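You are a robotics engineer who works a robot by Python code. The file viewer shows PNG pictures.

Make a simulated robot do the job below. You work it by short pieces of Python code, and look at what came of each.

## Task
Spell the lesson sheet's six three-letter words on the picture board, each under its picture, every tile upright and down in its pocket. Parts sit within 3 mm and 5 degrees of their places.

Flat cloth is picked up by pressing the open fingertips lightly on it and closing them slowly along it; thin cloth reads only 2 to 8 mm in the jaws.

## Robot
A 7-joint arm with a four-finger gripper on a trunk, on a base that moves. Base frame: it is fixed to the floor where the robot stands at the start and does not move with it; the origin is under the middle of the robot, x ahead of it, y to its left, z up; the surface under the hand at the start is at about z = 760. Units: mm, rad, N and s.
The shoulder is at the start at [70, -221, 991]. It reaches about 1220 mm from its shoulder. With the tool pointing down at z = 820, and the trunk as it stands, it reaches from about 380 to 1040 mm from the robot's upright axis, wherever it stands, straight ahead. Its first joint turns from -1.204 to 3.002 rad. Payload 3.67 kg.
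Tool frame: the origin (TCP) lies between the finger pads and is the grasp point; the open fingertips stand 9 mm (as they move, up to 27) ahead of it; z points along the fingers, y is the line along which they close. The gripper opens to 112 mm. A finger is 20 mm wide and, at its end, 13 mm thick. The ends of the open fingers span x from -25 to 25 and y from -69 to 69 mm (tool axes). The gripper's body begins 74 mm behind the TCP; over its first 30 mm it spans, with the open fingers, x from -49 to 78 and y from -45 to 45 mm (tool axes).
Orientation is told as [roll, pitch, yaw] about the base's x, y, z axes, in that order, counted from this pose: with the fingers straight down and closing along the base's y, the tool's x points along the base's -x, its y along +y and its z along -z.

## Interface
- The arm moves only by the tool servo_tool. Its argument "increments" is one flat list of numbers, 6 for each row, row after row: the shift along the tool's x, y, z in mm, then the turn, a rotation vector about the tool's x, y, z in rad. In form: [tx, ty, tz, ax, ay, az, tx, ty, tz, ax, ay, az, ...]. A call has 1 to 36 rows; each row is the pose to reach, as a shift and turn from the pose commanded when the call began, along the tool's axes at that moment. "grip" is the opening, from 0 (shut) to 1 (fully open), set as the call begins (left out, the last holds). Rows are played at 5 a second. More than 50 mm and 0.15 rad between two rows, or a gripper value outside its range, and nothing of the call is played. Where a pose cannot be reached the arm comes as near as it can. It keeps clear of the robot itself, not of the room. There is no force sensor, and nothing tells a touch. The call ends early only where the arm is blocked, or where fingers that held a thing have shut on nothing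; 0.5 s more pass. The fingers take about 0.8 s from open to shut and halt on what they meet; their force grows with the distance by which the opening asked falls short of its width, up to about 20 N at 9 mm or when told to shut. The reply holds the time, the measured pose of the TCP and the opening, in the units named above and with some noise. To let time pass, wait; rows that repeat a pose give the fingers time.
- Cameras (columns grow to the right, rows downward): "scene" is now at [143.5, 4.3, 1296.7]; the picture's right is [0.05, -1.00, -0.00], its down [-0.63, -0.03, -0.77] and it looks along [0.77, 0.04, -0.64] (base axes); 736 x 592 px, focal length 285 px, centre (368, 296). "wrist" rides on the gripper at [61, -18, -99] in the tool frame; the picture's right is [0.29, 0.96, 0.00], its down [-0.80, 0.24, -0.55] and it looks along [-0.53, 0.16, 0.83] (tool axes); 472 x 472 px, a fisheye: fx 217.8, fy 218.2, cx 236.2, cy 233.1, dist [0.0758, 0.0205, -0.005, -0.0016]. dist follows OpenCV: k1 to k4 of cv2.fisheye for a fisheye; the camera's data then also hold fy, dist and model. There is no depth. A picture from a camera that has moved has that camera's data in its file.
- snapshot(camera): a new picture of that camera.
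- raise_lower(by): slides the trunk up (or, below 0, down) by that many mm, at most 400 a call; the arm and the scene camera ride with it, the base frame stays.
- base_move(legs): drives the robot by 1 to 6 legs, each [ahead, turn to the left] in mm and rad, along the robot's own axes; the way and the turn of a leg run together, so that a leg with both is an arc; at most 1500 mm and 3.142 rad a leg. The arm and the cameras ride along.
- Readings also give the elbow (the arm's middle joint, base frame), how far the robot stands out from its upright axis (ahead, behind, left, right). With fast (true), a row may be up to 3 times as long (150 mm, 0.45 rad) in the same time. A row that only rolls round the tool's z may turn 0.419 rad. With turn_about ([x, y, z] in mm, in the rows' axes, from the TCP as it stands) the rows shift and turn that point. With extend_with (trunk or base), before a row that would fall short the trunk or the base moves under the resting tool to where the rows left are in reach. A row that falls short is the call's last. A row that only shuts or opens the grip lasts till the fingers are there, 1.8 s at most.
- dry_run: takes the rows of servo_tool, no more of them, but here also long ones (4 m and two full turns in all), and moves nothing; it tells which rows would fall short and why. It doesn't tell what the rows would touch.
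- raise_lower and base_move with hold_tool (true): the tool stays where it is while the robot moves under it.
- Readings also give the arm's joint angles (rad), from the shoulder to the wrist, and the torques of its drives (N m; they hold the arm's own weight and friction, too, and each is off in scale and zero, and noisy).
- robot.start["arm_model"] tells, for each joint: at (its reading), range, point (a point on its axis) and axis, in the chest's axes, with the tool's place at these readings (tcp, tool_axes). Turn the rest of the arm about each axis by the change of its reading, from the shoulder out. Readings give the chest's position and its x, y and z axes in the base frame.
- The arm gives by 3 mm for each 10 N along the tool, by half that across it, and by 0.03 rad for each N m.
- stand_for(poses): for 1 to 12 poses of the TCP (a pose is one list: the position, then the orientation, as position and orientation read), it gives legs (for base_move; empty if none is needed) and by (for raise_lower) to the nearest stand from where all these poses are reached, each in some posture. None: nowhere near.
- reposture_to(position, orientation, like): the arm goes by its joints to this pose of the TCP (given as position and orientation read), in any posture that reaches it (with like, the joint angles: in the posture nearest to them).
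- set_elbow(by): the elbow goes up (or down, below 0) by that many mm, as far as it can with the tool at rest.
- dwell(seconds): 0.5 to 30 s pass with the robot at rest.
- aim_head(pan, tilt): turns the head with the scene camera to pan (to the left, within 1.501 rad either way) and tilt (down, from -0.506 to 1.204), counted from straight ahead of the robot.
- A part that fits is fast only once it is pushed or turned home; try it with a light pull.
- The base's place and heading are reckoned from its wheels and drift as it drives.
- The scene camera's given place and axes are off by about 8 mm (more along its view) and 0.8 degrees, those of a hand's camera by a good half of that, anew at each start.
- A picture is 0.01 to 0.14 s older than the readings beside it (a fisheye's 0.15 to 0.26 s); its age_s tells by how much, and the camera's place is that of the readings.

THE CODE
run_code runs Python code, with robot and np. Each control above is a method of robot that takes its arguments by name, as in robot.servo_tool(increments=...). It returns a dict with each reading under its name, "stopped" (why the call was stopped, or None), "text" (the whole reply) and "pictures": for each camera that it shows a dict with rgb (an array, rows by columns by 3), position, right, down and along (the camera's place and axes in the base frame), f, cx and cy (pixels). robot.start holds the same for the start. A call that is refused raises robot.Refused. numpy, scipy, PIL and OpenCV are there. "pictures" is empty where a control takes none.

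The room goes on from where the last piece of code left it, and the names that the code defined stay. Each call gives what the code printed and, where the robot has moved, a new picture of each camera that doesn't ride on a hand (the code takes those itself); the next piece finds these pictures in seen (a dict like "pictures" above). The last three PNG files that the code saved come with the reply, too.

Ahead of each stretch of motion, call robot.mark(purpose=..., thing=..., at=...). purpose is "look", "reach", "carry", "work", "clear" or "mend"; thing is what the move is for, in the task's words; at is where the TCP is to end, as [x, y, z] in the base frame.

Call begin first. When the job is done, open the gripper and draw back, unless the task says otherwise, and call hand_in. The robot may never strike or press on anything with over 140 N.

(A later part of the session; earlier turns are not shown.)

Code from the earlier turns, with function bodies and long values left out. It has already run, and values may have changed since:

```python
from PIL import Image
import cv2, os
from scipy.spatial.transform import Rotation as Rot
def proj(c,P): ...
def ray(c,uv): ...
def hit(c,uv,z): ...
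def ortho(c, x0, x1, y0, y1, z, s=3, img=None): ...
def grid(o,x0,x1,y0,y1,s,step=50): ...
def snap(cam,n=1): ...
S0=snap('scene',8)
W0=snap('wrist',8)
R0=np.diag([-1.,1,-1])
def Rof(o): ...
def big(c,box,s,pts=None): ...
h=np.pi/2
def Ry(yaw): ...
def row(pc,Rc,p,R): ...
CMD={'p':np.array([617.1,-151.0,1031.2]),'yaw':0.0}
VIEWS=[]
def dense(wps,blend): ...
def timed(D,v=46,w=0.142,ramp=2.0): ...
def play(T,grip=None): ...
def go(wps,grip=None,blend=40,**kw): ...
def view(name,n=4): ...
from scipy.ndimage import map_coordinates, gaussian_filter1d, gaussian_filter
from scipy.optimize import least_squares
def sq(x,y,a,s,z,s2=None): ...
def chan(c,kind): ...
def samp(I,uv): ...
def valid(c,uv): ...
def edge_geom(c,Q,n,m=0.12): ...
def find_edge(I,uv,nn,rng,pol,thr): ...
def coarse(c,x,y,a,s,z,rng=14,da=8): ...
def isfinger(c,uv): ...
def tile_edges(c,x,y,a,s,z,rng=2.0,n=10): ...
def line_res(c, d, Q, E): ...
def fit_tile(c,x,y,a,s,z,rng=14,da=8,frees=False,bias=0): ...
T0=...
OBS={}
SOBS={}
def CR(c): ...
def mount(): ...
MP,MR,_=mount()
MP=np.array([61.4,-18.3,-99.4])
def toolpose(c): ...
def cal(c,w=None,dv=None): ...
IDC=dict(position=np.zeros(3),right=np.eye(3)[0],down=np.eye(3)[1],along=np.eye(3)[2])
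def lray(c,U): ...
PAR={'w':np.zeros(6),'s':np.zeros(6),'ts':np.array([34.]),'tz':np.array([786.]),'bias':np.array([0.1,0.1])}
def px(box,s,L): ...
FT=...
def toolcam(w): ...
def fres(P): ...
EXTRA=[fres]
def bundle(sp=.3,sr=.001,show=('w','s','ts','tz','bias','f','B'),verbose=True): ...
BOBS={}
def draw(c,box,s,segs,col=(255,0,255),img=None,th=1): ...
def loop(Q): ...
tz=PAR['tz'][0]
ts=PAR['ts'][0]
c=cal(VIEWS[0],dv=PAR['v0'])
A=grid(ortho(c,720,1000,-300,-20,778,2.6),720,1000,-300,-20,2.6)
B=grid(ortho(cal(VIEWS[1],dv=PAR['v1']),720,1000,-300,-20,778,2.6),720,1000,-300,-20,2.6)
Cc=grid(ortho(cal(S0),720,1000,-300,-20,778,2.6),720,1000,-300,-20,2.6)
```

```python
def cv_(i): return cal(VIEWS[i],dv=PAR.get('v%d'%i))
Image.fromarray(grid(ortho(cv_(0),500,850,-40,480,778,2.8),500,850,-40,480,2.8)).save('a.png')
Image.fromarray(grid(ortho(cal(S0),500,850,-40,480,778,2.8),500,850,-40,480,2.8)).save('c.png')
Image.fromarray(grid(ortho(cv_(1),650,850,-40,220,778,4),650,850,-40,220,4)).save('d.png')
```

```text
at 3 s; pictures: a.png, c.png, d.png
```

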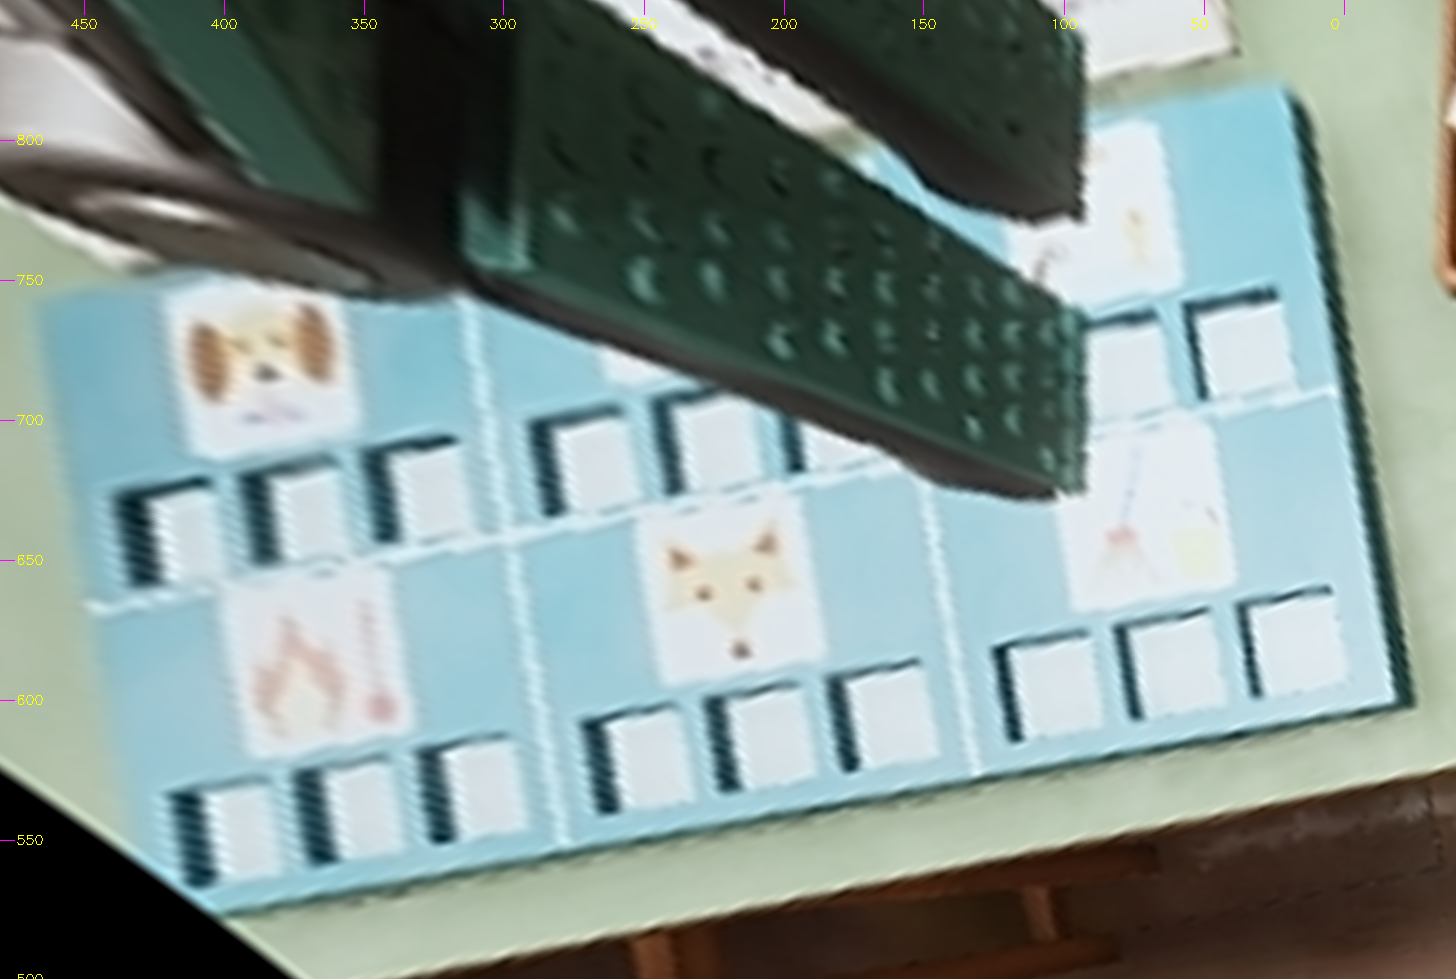

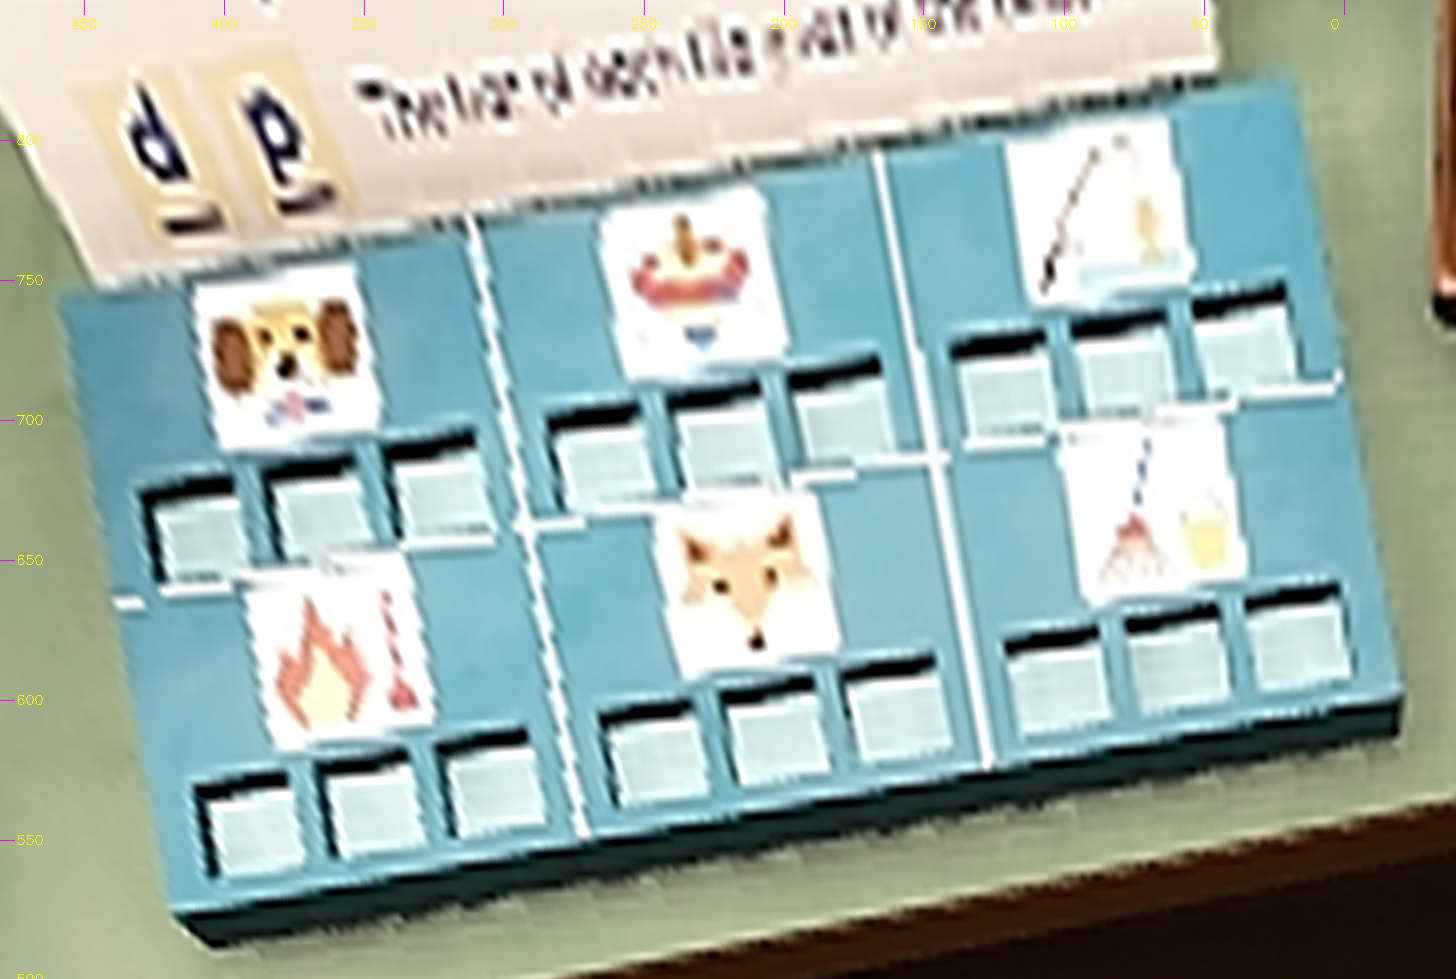

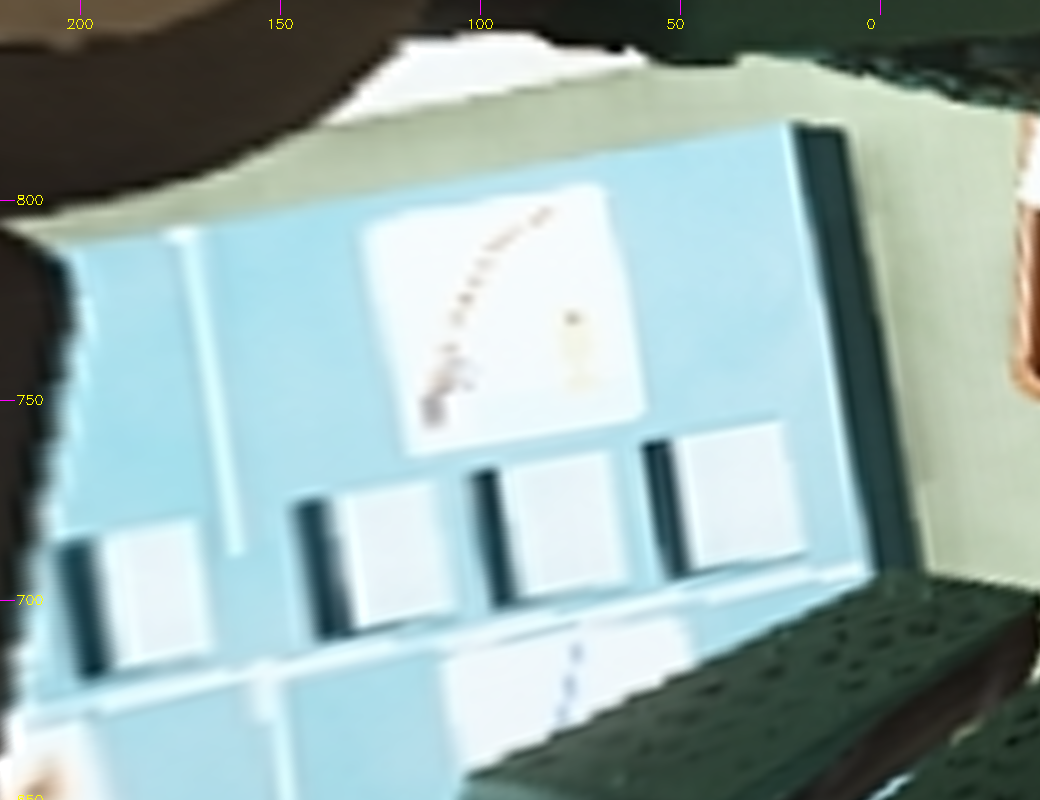

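```python
# B: x,y (middle pocket of front row), angle, top z, pitch, word pitch, row pitch, pocket size, depth, picture offset, picture size
PAR['B']=np.array([587,204,np.radians(9.4),780,43.5,147.5,110,35,8,52,60.])
def pocket(B,row,word,k):
    u=np.array([np.cos(B[2]),np.sin(B[2])]); l=np.array([-u[1],u[0]])
    return B[:2]+u*B[6]*(1-row)+l*(-(word-1)*B[5]-(k-1)*B[4])
WORDS=['dog','top','rod','hot','fox','mop']
def pk(n,B=None): return pocket(PAR['B'] if B is None else B,n//9,(n//3)%3,n%3)
def bquads(B):
    u=np.array([np.cos(B[2]),np.sin(B[2])])
    C=np.array([pk(n,B) for n in range(18)]); C=np.vstack([C,C[1::3]+u*B[9]]); C=np.c_[C,np.full(24,B[3])]
    return C[:,None]+sq(0,0,B[2],1,0)[None]*np.r_[[B[7]]*18,[B[10]]*6][:,None,None]
DZ=np.array([0,1,0,0,.5]); BS=np.array([-1,1,.3,.5,0])
def bres(P,c,o,B=None):
    B=P['B'] if B is None else B
    Q=bquads(B); p=np.asarray(c['position']); dz=np.zeros((len(o['T']),3)); dz[:,2]=-DZ[o['T']]*B[8]
    a=Q[o['N'],o['E']]+dz-p; b=Q[o['N'],(o['E']+1)%4]+dz-p; m=Q.mean(1)[o['N']]+dz-p
    n=np.cross(a,b); n/=np.linalg.norm(n,axis=1,keepdims=True); n*=-np.sign((n*m).sum(1))[:,None]
    d=o['d']@np.stack([c['right'],c['down'],c['along']])
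    return (d*n).sum(1)*c['f']-BS[o['T']]*P['bias'][0 if c.get('model')=='fisheye' else 1]
def occl(c):
    if c.get('model')!='fisheye': return np.zeros(c['rgb'].shape[:2])
    f=c['rgb'].astype(float); m=((f[...,2]<118)).astype(np.uint8)
    m=cv2.morphologyEx(m,cv2.MORPH_OPEN,np.ones((11,11),np.uint8)); m=cv2.morphologyEx(m,cv2.MORPH_CLOSE,np.ones((13,13),np.uint8))
    return cv2.dilate(m,np.ones((11,11),np.uint8)).astype(float)
FILLED={}
def tilemask(c,B,filled):
    m=np.zeros(c['rgb'].shape[:2],np.uint8)
    for n in filled:
        uv=proj(c,np.vstack([sq(*pk(n,B),B[2],40,z) for z in(B[3],B[3]+14)]))
        if np.abs(uv).max()<2000: cv2.fillConvexPoly(m,cv2.convexHull(np.round(uv).astype(np.int32)),1)
    return m
def board_edges(c,B,rng=2.,filled=(),mask=None):
    I=chan(c,'r'); G=chan(c,'g'); M=occl(c)+tilemask(c,B,filled)+(0 if mask is None else mask); Q=bquads(B); o=dict(U=[],N=[],E=[],T=[])
    def add(p,ok,n,e,t):
        ok=ok&valid(c,p)&(samp(M,p)<.1); o['U']+=list(p[ok]); o['N']+=[n]*ok.sum(); o['E']+=[e]*ok.sum(); o['T']+=[t]*ok.sum()
    for n in range(24):
        if n in filled: continue
        if (Q[n].mean(0)-c['position'])@c['along']<20: continue
        g0=edge_geom(c,Q[n],6,.2); g1=edge_geom(c,Q[n]-[0,0,B[8]],6,.2)
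        for e in range(4):
            uv,nn=g0[e]
            if n>=18: p,ok,_=find_edge(I,uv,nn,rng,-1,8); add(p,ok,n,e,3); continue
            wv=((uv-g1[e][0])*nn).sum(1); w=wv.mean()
            if w>3.5:
                p,ok,_=find_edge(G,uv,nn,rng,1,15); add(p,ok,n,e,0)
                p,ok,_=find_edge(G,uv-nn*wv[:,None],nn,rng,-1,15); add(p,ok,n,e,1)
            elif w>.8:
                m=uv-nn*wv[:,None]/2; p1,k1,_=find_edge(G,m+nn,nn,rng,1,12); p2,k2,_=find_edge(G,m-nn,nn,rng,-1,12)
                add((p1+p2)/2,k1&k2&(np.abs(((p1-p2)*nn).sum(1)-2.7)<1.6),n,e,4)
            elif w<-.3:
                p,ok,b=find_edge(I,uv,nn,rng,-1,6); add(p,ok&(samp(G,p+nn)>110),n,e,2)
    o={k:np.array(v) for k,v in o.items()}; o['d']=lray(c,o['U']); return o
def board_coarse(c,B,rng=8,zs=(0,)):
    I=gaussian_filter(chan(c,'g'),.8); M=occl(c); best=(1e9,)
    for dz in zs:
        b=B.copy(); b[3]+=dz; Q=bquads(b)[:18]; P=[]
        for q in Q:
            for e in range(4):
                a,bb=q[e],q[(e+1)%4]; out=(a+bb)/2-q.mean(0); v=(a+bb)/2-c['position']
                if out@v/np.linalg.norm(out)/np.linalg.norm(v)>.2: P+=[a+(bb-a)*t-[0,0,B[8]/2] for t in(.1,.5,.9)]
        g=np.arange(-rng,rng+.1,1.); DX,DY=np.meshgrid(g,g); D=np.stack([DX.ravel(),DY.ravel(),0*DX.ravel()],1)
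        uv=proj(c,np.array(P)[None]+D[:,None]); ok=valid(c,uv)&(samp(M,uv)<.1)
        sc=np.where(ok,samp(I,uv),180).mean(1); k=sc.argmin()
        if sc[k]<best[0]: b[:2]+=D[k,:2]; best=(sc[k],b)
    return best[1]
def fit_board(c,B,free=(0,1,2,3),filled=(),mask=None,rs=(2.5,2,1.5),near=None):
    B=B.copy(); free=list(free)
    for rr in rs:
        o=board_edges(c,B,rr,filled,mask)
        if near is not None:
            k=np.linalg.norm(bquads(B).mean(1)[o['N'],:2]-near[:2],axis=1)<near[2]; o={a:v[k] for a,v in o.items()}
        def f(x):
            b=B.copy(); b[free]=x; return bres(PAR,c,o,b)
        s=least_squares(f,B[free],loss='soft_l1',f_scale=.3,x_scale='jac'); B[free]=s.x
    k=np.abs(s.fun)<.8; o={a:v[k] for a,v in o.items()}
    return B,o,np.sqrt(np.mean(s.fun[k]**2)),k.mean()
Bs,o,rms,fr=fit_board(cal(S0),board_coarse(cal(S0),PAR['B'],8,(-4,0,4)),free=(0,1,2,4,5,6,9,10)); print(Bs,rms,fr,len(o['T'])); BOBS['s']=o
for v in(0,1):
    b,o,rms,fr=fit_board(cv_(v),board_coarse(cv_(v),Bs,10,(-4,-2,0,2,4,6,8))); print(b,rms,fr,len(o['T'])); BOBS[v]=o
PAR['B']=Bs
Image.fromarray(big(S0,(185,275,395,365),7,BOBS['s']['U'])).save('a.png')
Image.fromarray(big(VIEWS[0],(280,150,472,280),7,BOBS[0]['U'])).save('b.png')
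bundle(); print(fres(PAR).round(1))
```

```text
[591.2384 204.6353   0.1784 776.      44.0087 147.8089 107.6717  35.       8.      54.3476  59.7681] 0.2180892429796995 0.8971553610503282 410
[586.4489 205.8487   0.1765 781.3204  44.0087 147.8089 107.6717  35.       8.      54.3476  59.7681] 0.20848514461466744 0.9717223650385605 378
[585.1232 206.7456   0.1769 780.8594  44.0087 147.8089 107.6717  35.       8.      54.3476  59.7681] 0.28015522592308284 0.9509803921568627 97
w [-1.8378 -6.5981  2.0735  0.0066 -0.0003 -0.0068] +- [0.4437 0.2557 0.9296 0.0011 0.0009 0.0021]
s [-7.5425 -6.3001 -0.9551 -0.0018  0.0125  0.0098] +- [1.6058 1.8204 1.7441 0.0014 0.0016 0.0024]
ts [32.4697] +- [0.1307]
tz [788.1535] +- [0.943]
bias [0.4631 0.2966] +- [0.03   0.0219]
v0 [ 0.1173  0.1133  0.215  -0.0005 -0.0009  0.0001] +- [0.2916 0.2692 0.2603 0.0009 0.0009 0.0007]
v1 [-0.1105 -0.1077 -0.2141 -0.0008  0.0007 -0.    ] +- [0.292  0.2695 0.2607 0.0009 0.0009 0.0008]
f [ 8.6326 23.8865 24.3106  5.3969  0.3097] +- [0.6883 0.8386 0.2386 0.1801 0.2823]
B [586.1678 203.554    0.1776 782.3767  43.6642 146.8463 107.4553  34.9462   8.4621  53.293   58.8717] +- [0.7529 0.9447 0.0023 0.9851 0.1417 0.4059 0.2913 0.1565 0.2622 0.2023 0.2426]
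rms 0.4654478006701992
[-0.1 -0.3 -0.1  0.5 -0.1 -0.2 -0.9  0.   0.3 -0.3 -0.6  0.3  0.1 -0.5 -0.1  0.   0.3  0.6  0.2  0.7  0.3  0.   0.3 -0.3 -0.3 -0.1 -0.4 -0.5]
at 3 s; pictures: a.png, b.png
```

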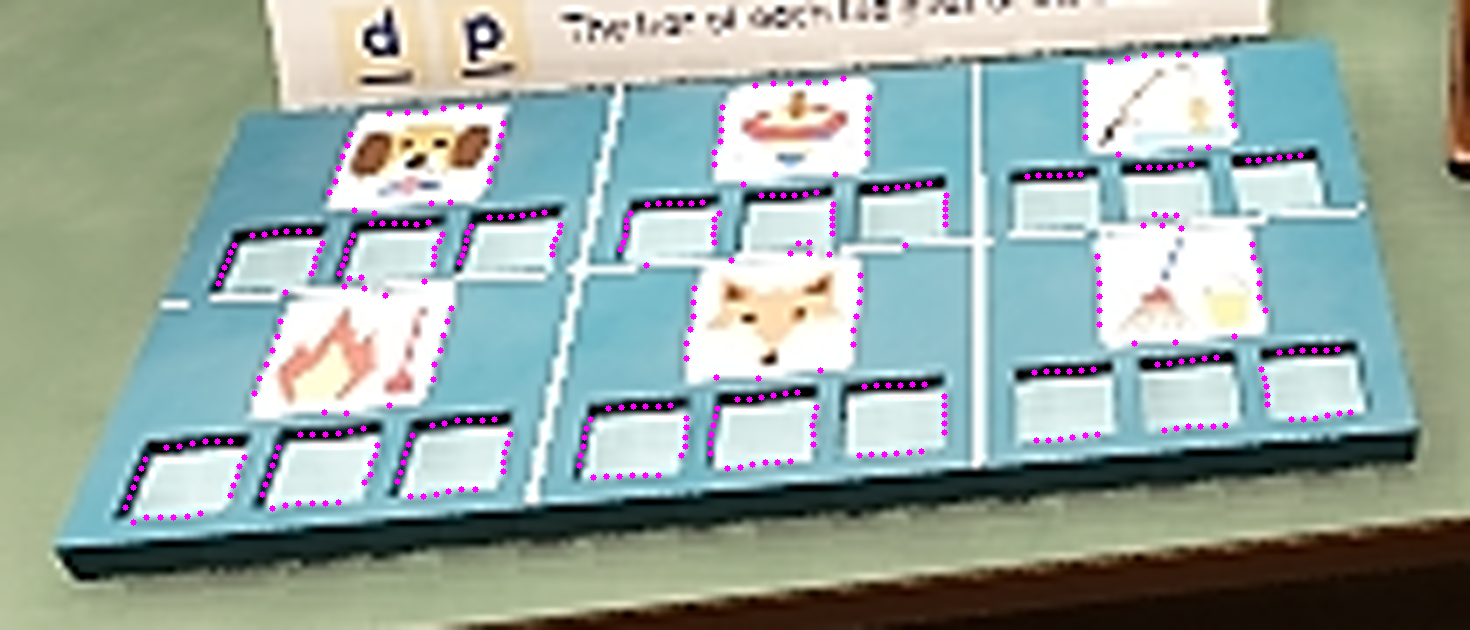

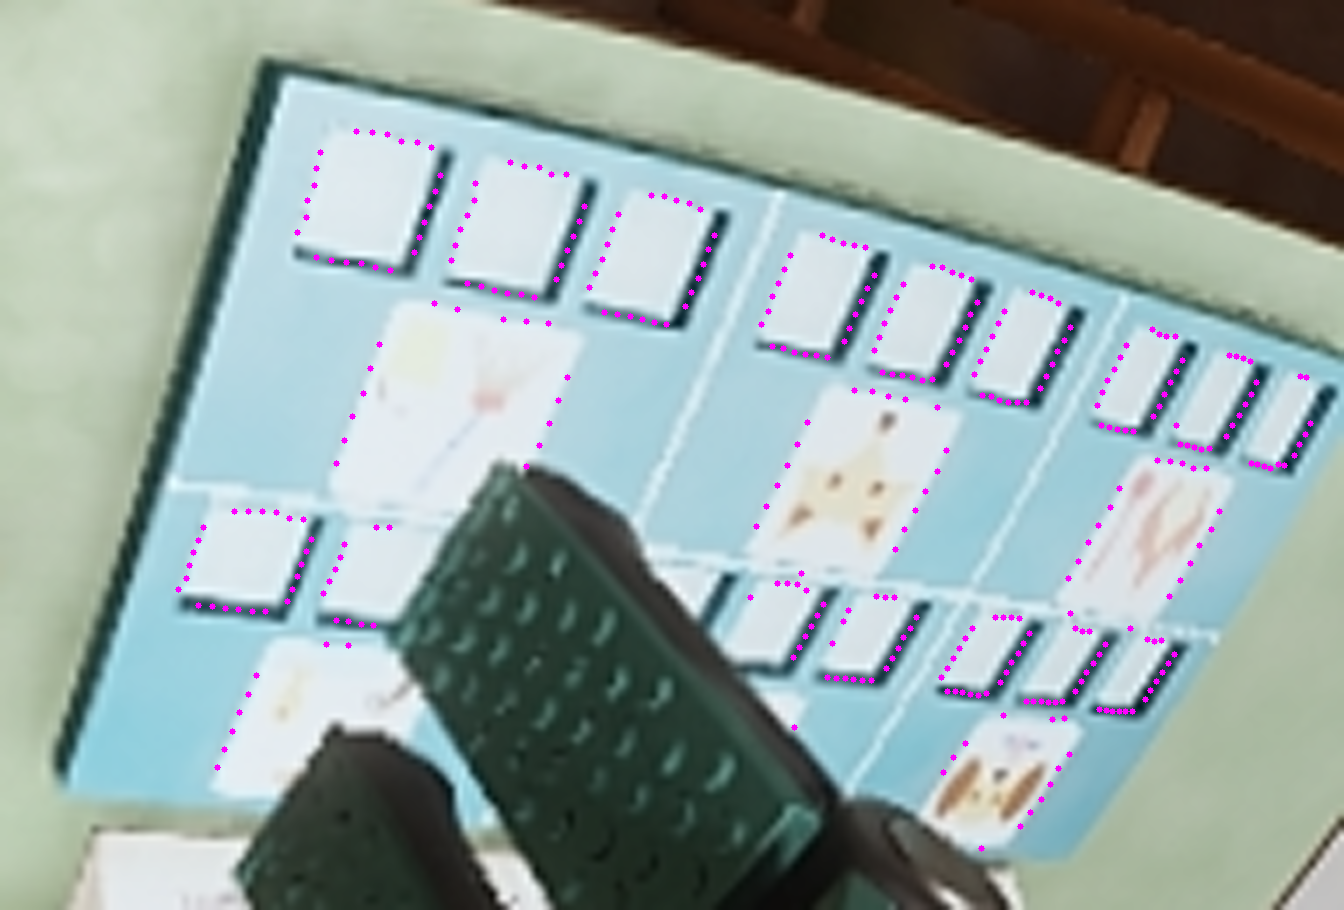

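```python
def trans(c,P0,P1,z):
    t=np.linspace(0,1,161); P=np.c_[np.outer(1-t,P0)+np.outer(t,P1),np.full(161,z)]; uv=proj(c,P); f=c['rgb'].astype(float)
    g=gaussian_filter1d(samp(f[...,1],uv),3,order=1); gr=samp(f[...,1]-f[...,0],uv); k0=np.argmax(gaussian_filter1d(gr,6,order=1)); lo=max(k0-14,0); k=lo+np.argmax(g[lo:k0+14]); return P[k]
for z in(772,776,780):
    print(z,'far',[np.mean([trans(c,(965,y),(1005,y),z)[0] for y in range(-170,-125,3)]).round(1) for c in(cv_(0),cv_(1),cal(S0))],'left',[np.mean([trans(c,(x,-55),(x,-15),z)[1] for x in range(900,960,3)]).round(1) for c in(cv_(0),cv_(1),cal(S0))])
def pdist(A,B):
    best=-1e9
    for P,Q in((A,B),(B,A)):
        for e in range(4):
            d=P[(e+1)%4]-P[e]; n=np.array([d[1],-d[0]])/np.linalg.norm(d); n*=np.sign(n@(P[e]-P.mean(0))); best=max(best,((Q-P[e])@n).min())
    return best
def clear(i,left,w=44,turn=0,sh=0,sy=0):
    x,y,a=PAR['t%d'%i]; a+=turn; u=np.array([np.cos(a),np.sin(a)]); l=np.array([-u[1],u[0]]); out={}
    for j in left:
        if j==i: continue
        d=min(pdist(sq(*(np.array([x,y])+l*sh+u*sy+s*u*(w/2+7)),a,14,0,50)[:,:2],sq(*PAR['t%d'%j],32.4,0)[:,:2]) for s in(-1,1))
        if d<6: out[j]=round(d,1)
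    return out
LEFT=set(T0)
for i in T0: print(i,T0[i][0],PAR['t%d'%i][:2].round(1),np.degrees(PAR['t%d'%i][2]).round(1),clear(i,LEFT),'| sideways',clear(i,LEFT,turn=h))
# sheet corners
c=cal(S0)
print(hit(c,[[366,279],[225,290]],765), hit(cv_(0),[[295,269],[276,316]],765), hit(cv_(1),[[86,262]],765))
for z in(950,980,1010): print(hit(c,[[360,177],[209,184]],z))
```

```text
772 far [np.float64(983.6), np.float64(984.3), np.float64(984.4)] left [np.float64(-38.7), np.float64(-38.7), np.float64(-36.6)]
776 far [np.float64(978.5), np.float64(979.9), np.float64(977.9)] left [np.float64(-40.1), np.float64(-41.4), np.float64(-36.9)]
780 far [np.float64(973.7), np.float64(977.1), np.float64(971.5)] left [np.float64(-42.3), np.float64(-43.7), np.float64(-37.2)]
1 o [810.5 -62.4] 75.2 {} | sideways {8: np.float64(1.1)}
2 t [ 774.2 -131. ] 170.4 {} | sideways {}
3 o [ 773.4 -202. ] -158.5 {} | sideways {4: np.float64(-4.1)}
4 o [ 808.9 -245.9] -96.7 {3: np.float64(-5.9), 5: np.float64(-3.4)} | sideways {3: np.float64(-1.4), 10: np.float64(3.7)}
5 r [ 766.6 -289.4] -99.6 {4: np.float64(-3.0), 6: np.float64(-6.3)} | sideways {6: np.float64(4.7)}
6 o [ 766.4 -339.1] -87.2 {5: np.float64(-5.7)} | sideways {}
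7 ? [ 779.  -417.6] 179.0 {11: np.float64(-0.4)} | sideways {}
8 p [ 859.8 -105.4] -66.3 {1: np.float64(0.5)} | sideways {13: np.float64(1.9)}
9 h [ 853.8 -177.2] 118.3 {} | sideways {}
10 ? [ 858.9 -292.9] -9.5 {4: np.float64(4.1)} | sideways {}
11 o [ 835.6 -396.4] 120.5 {} | sideways {7: np.float64(1.3), 12: np.float64(1.6)}
12 ? [ 886.1 -363.5] -94.2 {11: np.float64(3.0), 18: np.float64(5.9)} | sideways {11: np.float64(0.2), 17: np.float64(-2.2)}
13 d [ 920.  -100.9] -55.0 {} | sideways {8: np.float64(0.5)}
14 x [ 933.7 -196.7] 2.3 {} | sideways {15: np.float64(4.0)}
15 m [ 948.4 -258.1] -149.4 {16: np.float64(-3.5)} | sideways {14: np.float64(2.4), 16: np.float64(-9.0)}
16 ? [ 943.7 -309.2] 96.3 {15: np.float64(-7.1), 17: np.float64(1.8)} | sideways {}
17 o [ 938.6 -364.4] 5.3 {12: np.float64(-2.4)} | sideways {16: np.float64(2.0)}
18 ? [ 906.7 -429.7] -40.2 {} | sideways {}
[[844.3537  46.0744 765.    ]
 [764.9294 458.6322 765.    ]] [[ 842.9865   51.6529  765.    ]
 [1024.8465   84.1463  765.    ]] [[1027.6953   83.5053  765.    ]]
[[1226.3659   92.5911  950.    ]
 [1118.4088  615.1139  950.    ]]
[[1131.7521   84.3835  980.    ]
 [1033.1623  561.5675  980.    ]]
[[1037.1382   76.1759 1010.    ]
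 [ 947.9158  508.021  1010.    ]]
at 3 s; pictures: none, as the robot has not moved
```

```python
x,y,a=PAR['t2']; yaw=a-h
robot.mark(purpose='reach',thing='tile t',at=[x,y,805.5])
r=go([[x,y,850,yaw],[x,y,805.5,yaw]],grip=46,blend=20,v=36)
V=view('t_grasp'); c=cal(V); print(c['tp'],Rot.from_matrix(c['tR']@R0).as_euler('xyz'))
ts=PAR['ts'][0]; tz=PAR['tz'][0]
def see_tiles(vi,ids,store=True,rng=4):
    c=cv_(vi); out={}
    for i in ids:
        Q=sq(*PAR['t%d'%i],PAR['ts'][0],PAR['tz'][0])
        if valid(c,proj(c,Q)).sum()<3: continue
        f=fit_tile(c,*PAR['t%d'%i],PAR['ts'][0],PAR['tz'][0],rng,2,bias=PAR['bias'][0])
        if f is None or (f['cnt']>=5).sum()<3 or f['sc']<30: continue
        d=f['q'][:3]-PAR['t%d'%i]; print('  tile',i,'d',d[:2].round(1),np.degrees(d[2]).round(1),f['rms'].round(2),f['cnt'],round(f['sc'])); out[i]=f
        if store and f['rms']<.25 and np.abs(d[:2]).max()<3.5 and abs(d[2])<.05: OBS[vi,i]=f
    return out
o=see_tiles(len(VIEWS)-1,LEFT)
Image.fromarray(draw(c,(0,0,472,400),3,sum([loop(sq(*PAR['t%d'%i],ts,tz)) for i in(1,2,3,8,9,13)],[]))).save('a.png')
```

```text
t=4.7 rows 6 cmd [ 774.248 -131.044  805.5      1.403] err [-0.2 -1.4 -0.2] [ 0.006 -0.004  0.005] w 46.2 stop None
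[ 773.6521 -132.9203  805.658 ] [ 0.0043 -0.0045  1.4063]
  tile 2 d [-0.7 -1.4] 0.0 0.37 [10 10  5  7] 58
  tile 3 d [-0.6 -0.3] -0.3 0.22 [10 10 10  8] 57
  tile 8 d [-1.6 -1.6] -0.2 0.13 [10 10 10 10] 70
  tile 9 d [-2.  -0.5] 0.0 0.15 [10 10 10 10] 70
  tile 13 d [-2.7 -1.5] -0.0 0.14 [10 10 10 10] 70
at 5 s; pictures: scene, a.png
```

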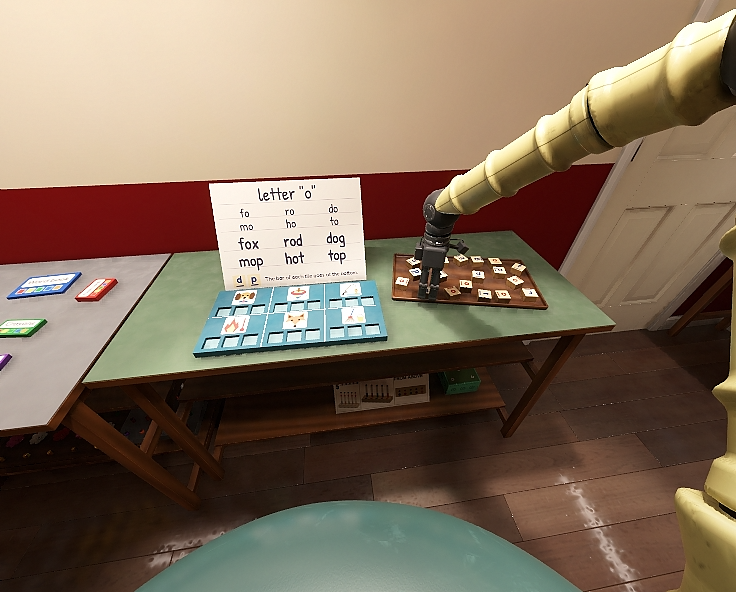

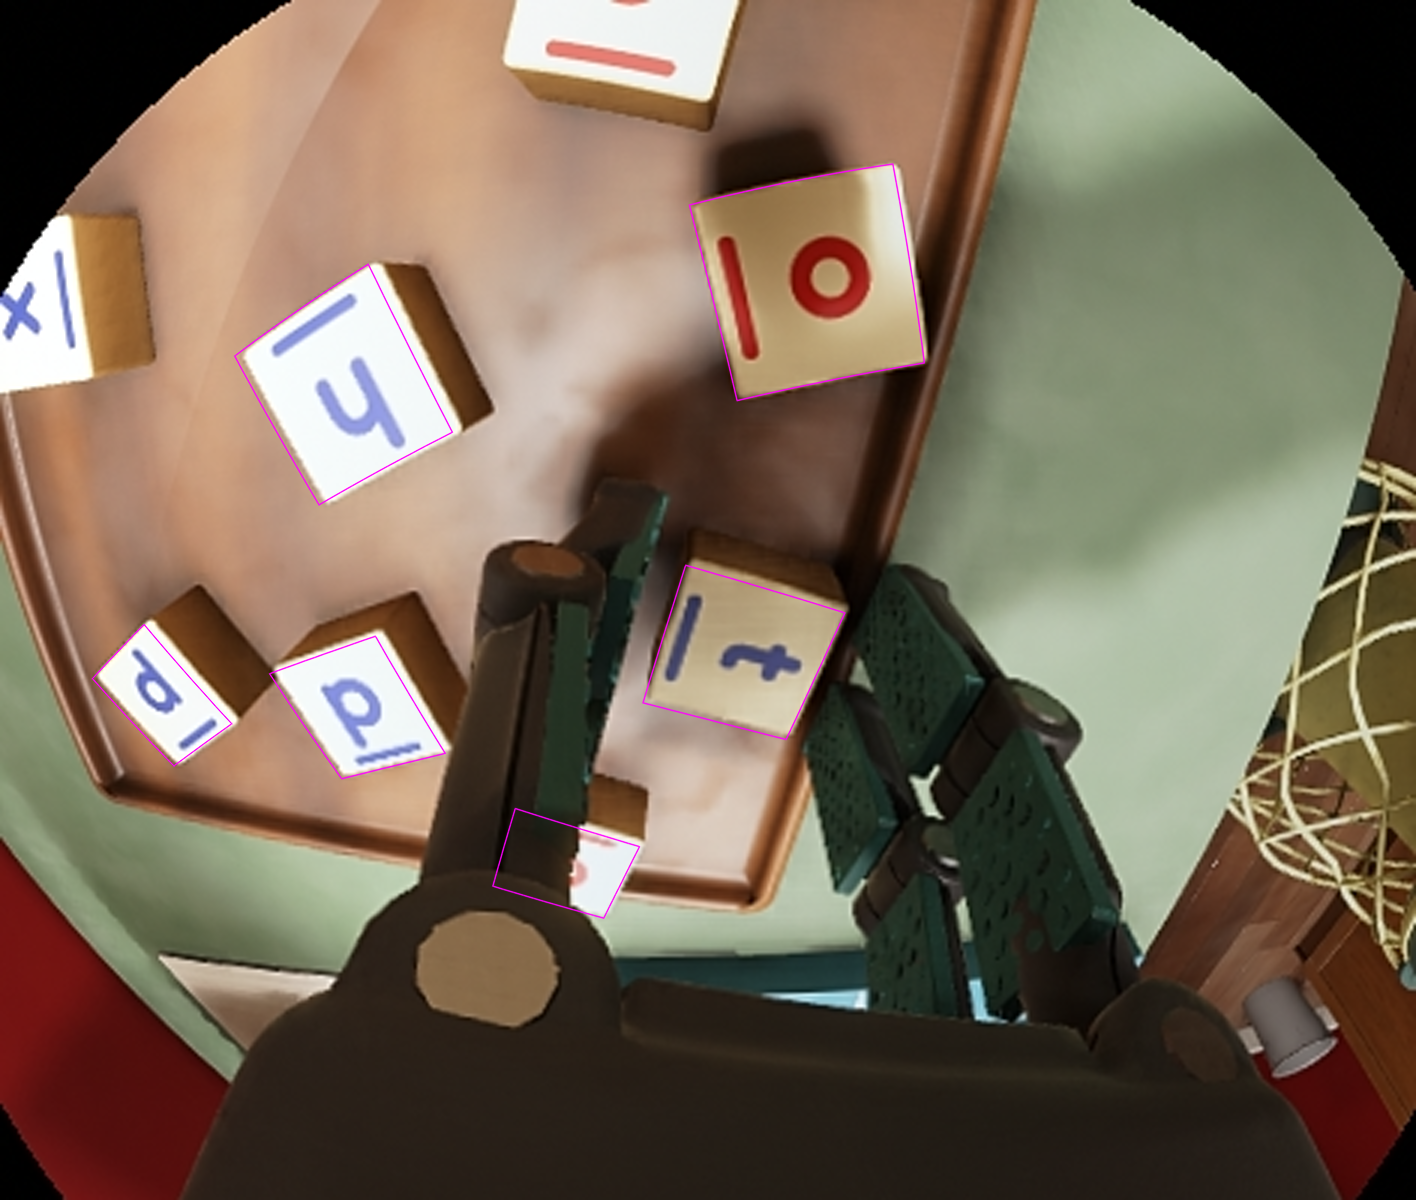

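```python
bundle(sp=.4)
print(mount())
print(PAR['t2'],cv_(2)['tp'])
robot.mark(purpose='reach',thing='tile t',at=[float(v) for v in CMD['p']])
r=play(np.array([np.r_[CMD['p'],CMD['yaw']]]),grip=26)
V=view('t_closed'); c=cal(V); print(c['tp'],Rot.from_matrix(c['tR']@R0).as_euler('xyz'))
o=see_tiles(len(VIEWS)-1,LEFT-{2})
c['rgb']=(255*(c['rgb']/255.)**0.7).astype(np.uint8)
Image.fromarray(big(c,(170,140,350,320),6)).save('a.png')
```

```text
w [-1.5061 -6.8568  1.3504  0.0058  0.0013 -0.0056] +- [0.4174 0.2445 0.9089 0.001  0.0008 0.0022]
s [-9.6974 -5.5996  0.4099 -0.0015  0.013   0.0086] +- [1.4688 1.8477 1.7284 0.0013 0.0016 0.0024]
ts [32.9879] +- [0.0929]
tz [787.2609] +- [0.9169]
bias [0.3574 0.2505] +- [0.0217 0.0201]
v0 [-0.1758 -0.0424  0.1492 -0.0012 -0.0011  0.    ] +- [0.3662 0.33   0.3312 0.0008 0.0009 0.0007]
v1 [-0.3536 -0.1525 -0.6779 -0.0002  0.0014  0.0002] +- [0.2824 0.2682 0.2519 0.0008 0.0009 0.0007]
f [ 8.6603 24.2617 24.5172  5.3915  0.6044] +- [0.6883 0.8353 0.2321 0.1814 0.2705]
B [585.6314 204.5618   0.1761 781.6064  43.8289 147.4068 107.7404  35.049    8.203   53.4897  59.3071] +- [0.7867 0.875  0.0023 0.9586 0.1307 0.3633 0.2566 0.1503 0.2574 0.1891 0.2258]
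v2 [ 0.5449  0.2039  0.5281 -0.0007  0.     -0.0004] +- [0.2829 0.2676 0.3292 0.0009 0.0008 0.0007]
rms 0.48819274947516944
(array([ 61.8064, -18.1553, -99.9177]), array([[ 0.2872, -0.7977, -0.5302],
       [ 0.9579,  0.2395,  0.1585],
       [ 0.0005, -0.5534,  0.8329]]), array([0.2292, 0.6714, 0.1726]))
[ 773.9095 -131.4277    2.9725] [ 774.197  -132.7164  806.1861]
t=5.6 rows 1 cmd [ 774.248 -131.044  805.5      1.403] err [ 0.1 -0.9  0.2] [ 0.006 -0.004  0.005] w 34.3 stop None
[ 774.0168 -132.3781  806.0883] [ 0.0047 -0.0049  1.4063]
  tile 3 d [-0.   0.3] -0.1 0.14 [10 10  9  8] 58
  tile 8 d [-0.2  0.1] -0.3 0.11 [10 10 10 10] 70
  tile 9 d [-0.3  0.3] 0.0 0.13 [10 10 10 10] 70
  tile 13 d [-0.5  0.1] 0.1 0.1 [10 10 10 10] 70
at 6 s; pictures: scene, a.png
```

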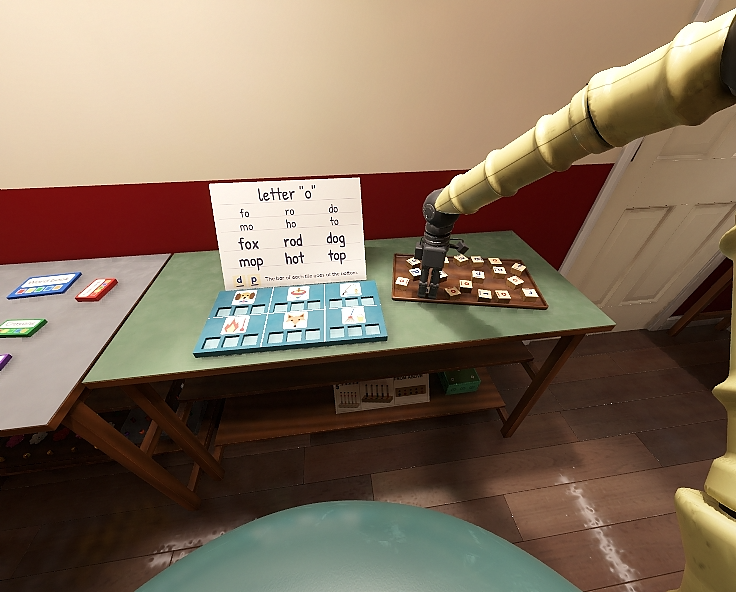

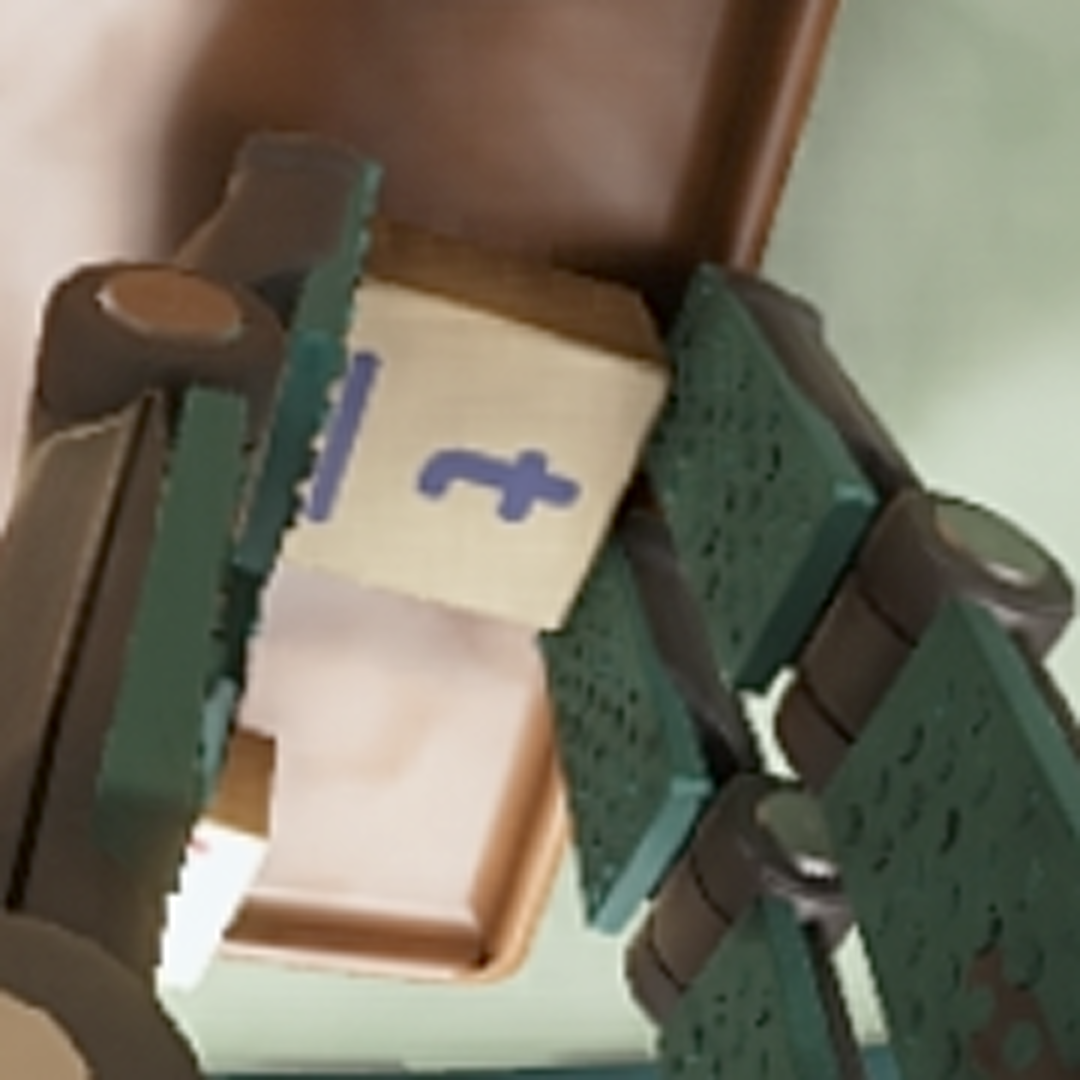

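```python
LEFT.discard(2)
n=3; q=pk(n); yaw=PAR['B'][2]-h; x,y,_=CMD['p']; y0=CMD['yaw']
robot.mark(purpose='carry',thing='tile t of "top"',at=[q[0],q[1],812])
r=go([[x,y,865,y0],[q[0],q[1],865,yaw],[q[0],q[1],835,yaw]],blend=[30,30])
print(r['joint angles'])
V=view('t_hover'); c=cal(V); print(c['tp'],Rot.from_matrix(c['tR']@R0).as_euler('xyz'))
b,o,rms,fr=fit_board(c,board_coarse(c,PAR['B'],4,(-2,0,2))); print(b,rms,fr,len(o['T']))
Image.fromarray(big(c,(0,0,472,400),3,o['U'])).save('a.png')
Image.fromarray(big(c,(170,90,350,270),7)).save('b.png')
```

```text
t=12.1 rows 23 cmd [684.026 266.589 835.     -1.395] err [-0.  -0.6  1.3] [-0.003  0.001  0.006] w 34.3 stop None
[2.293, -0.218, 0.801, 1.485, -0.56, -0.969, 2.443]
[683.394  265.2866 836.7171] [-0.0015 -0.0007 -1.3903]
[586.4806 206.0199   0.1753 780.9703  43.8289 147.4068 107.7404  35.049    8.203   53.4897  59.3071] 0.3243410712217616 0.9289772727272727 327
at 12 s; pictures: scene, a.png, b.png
```

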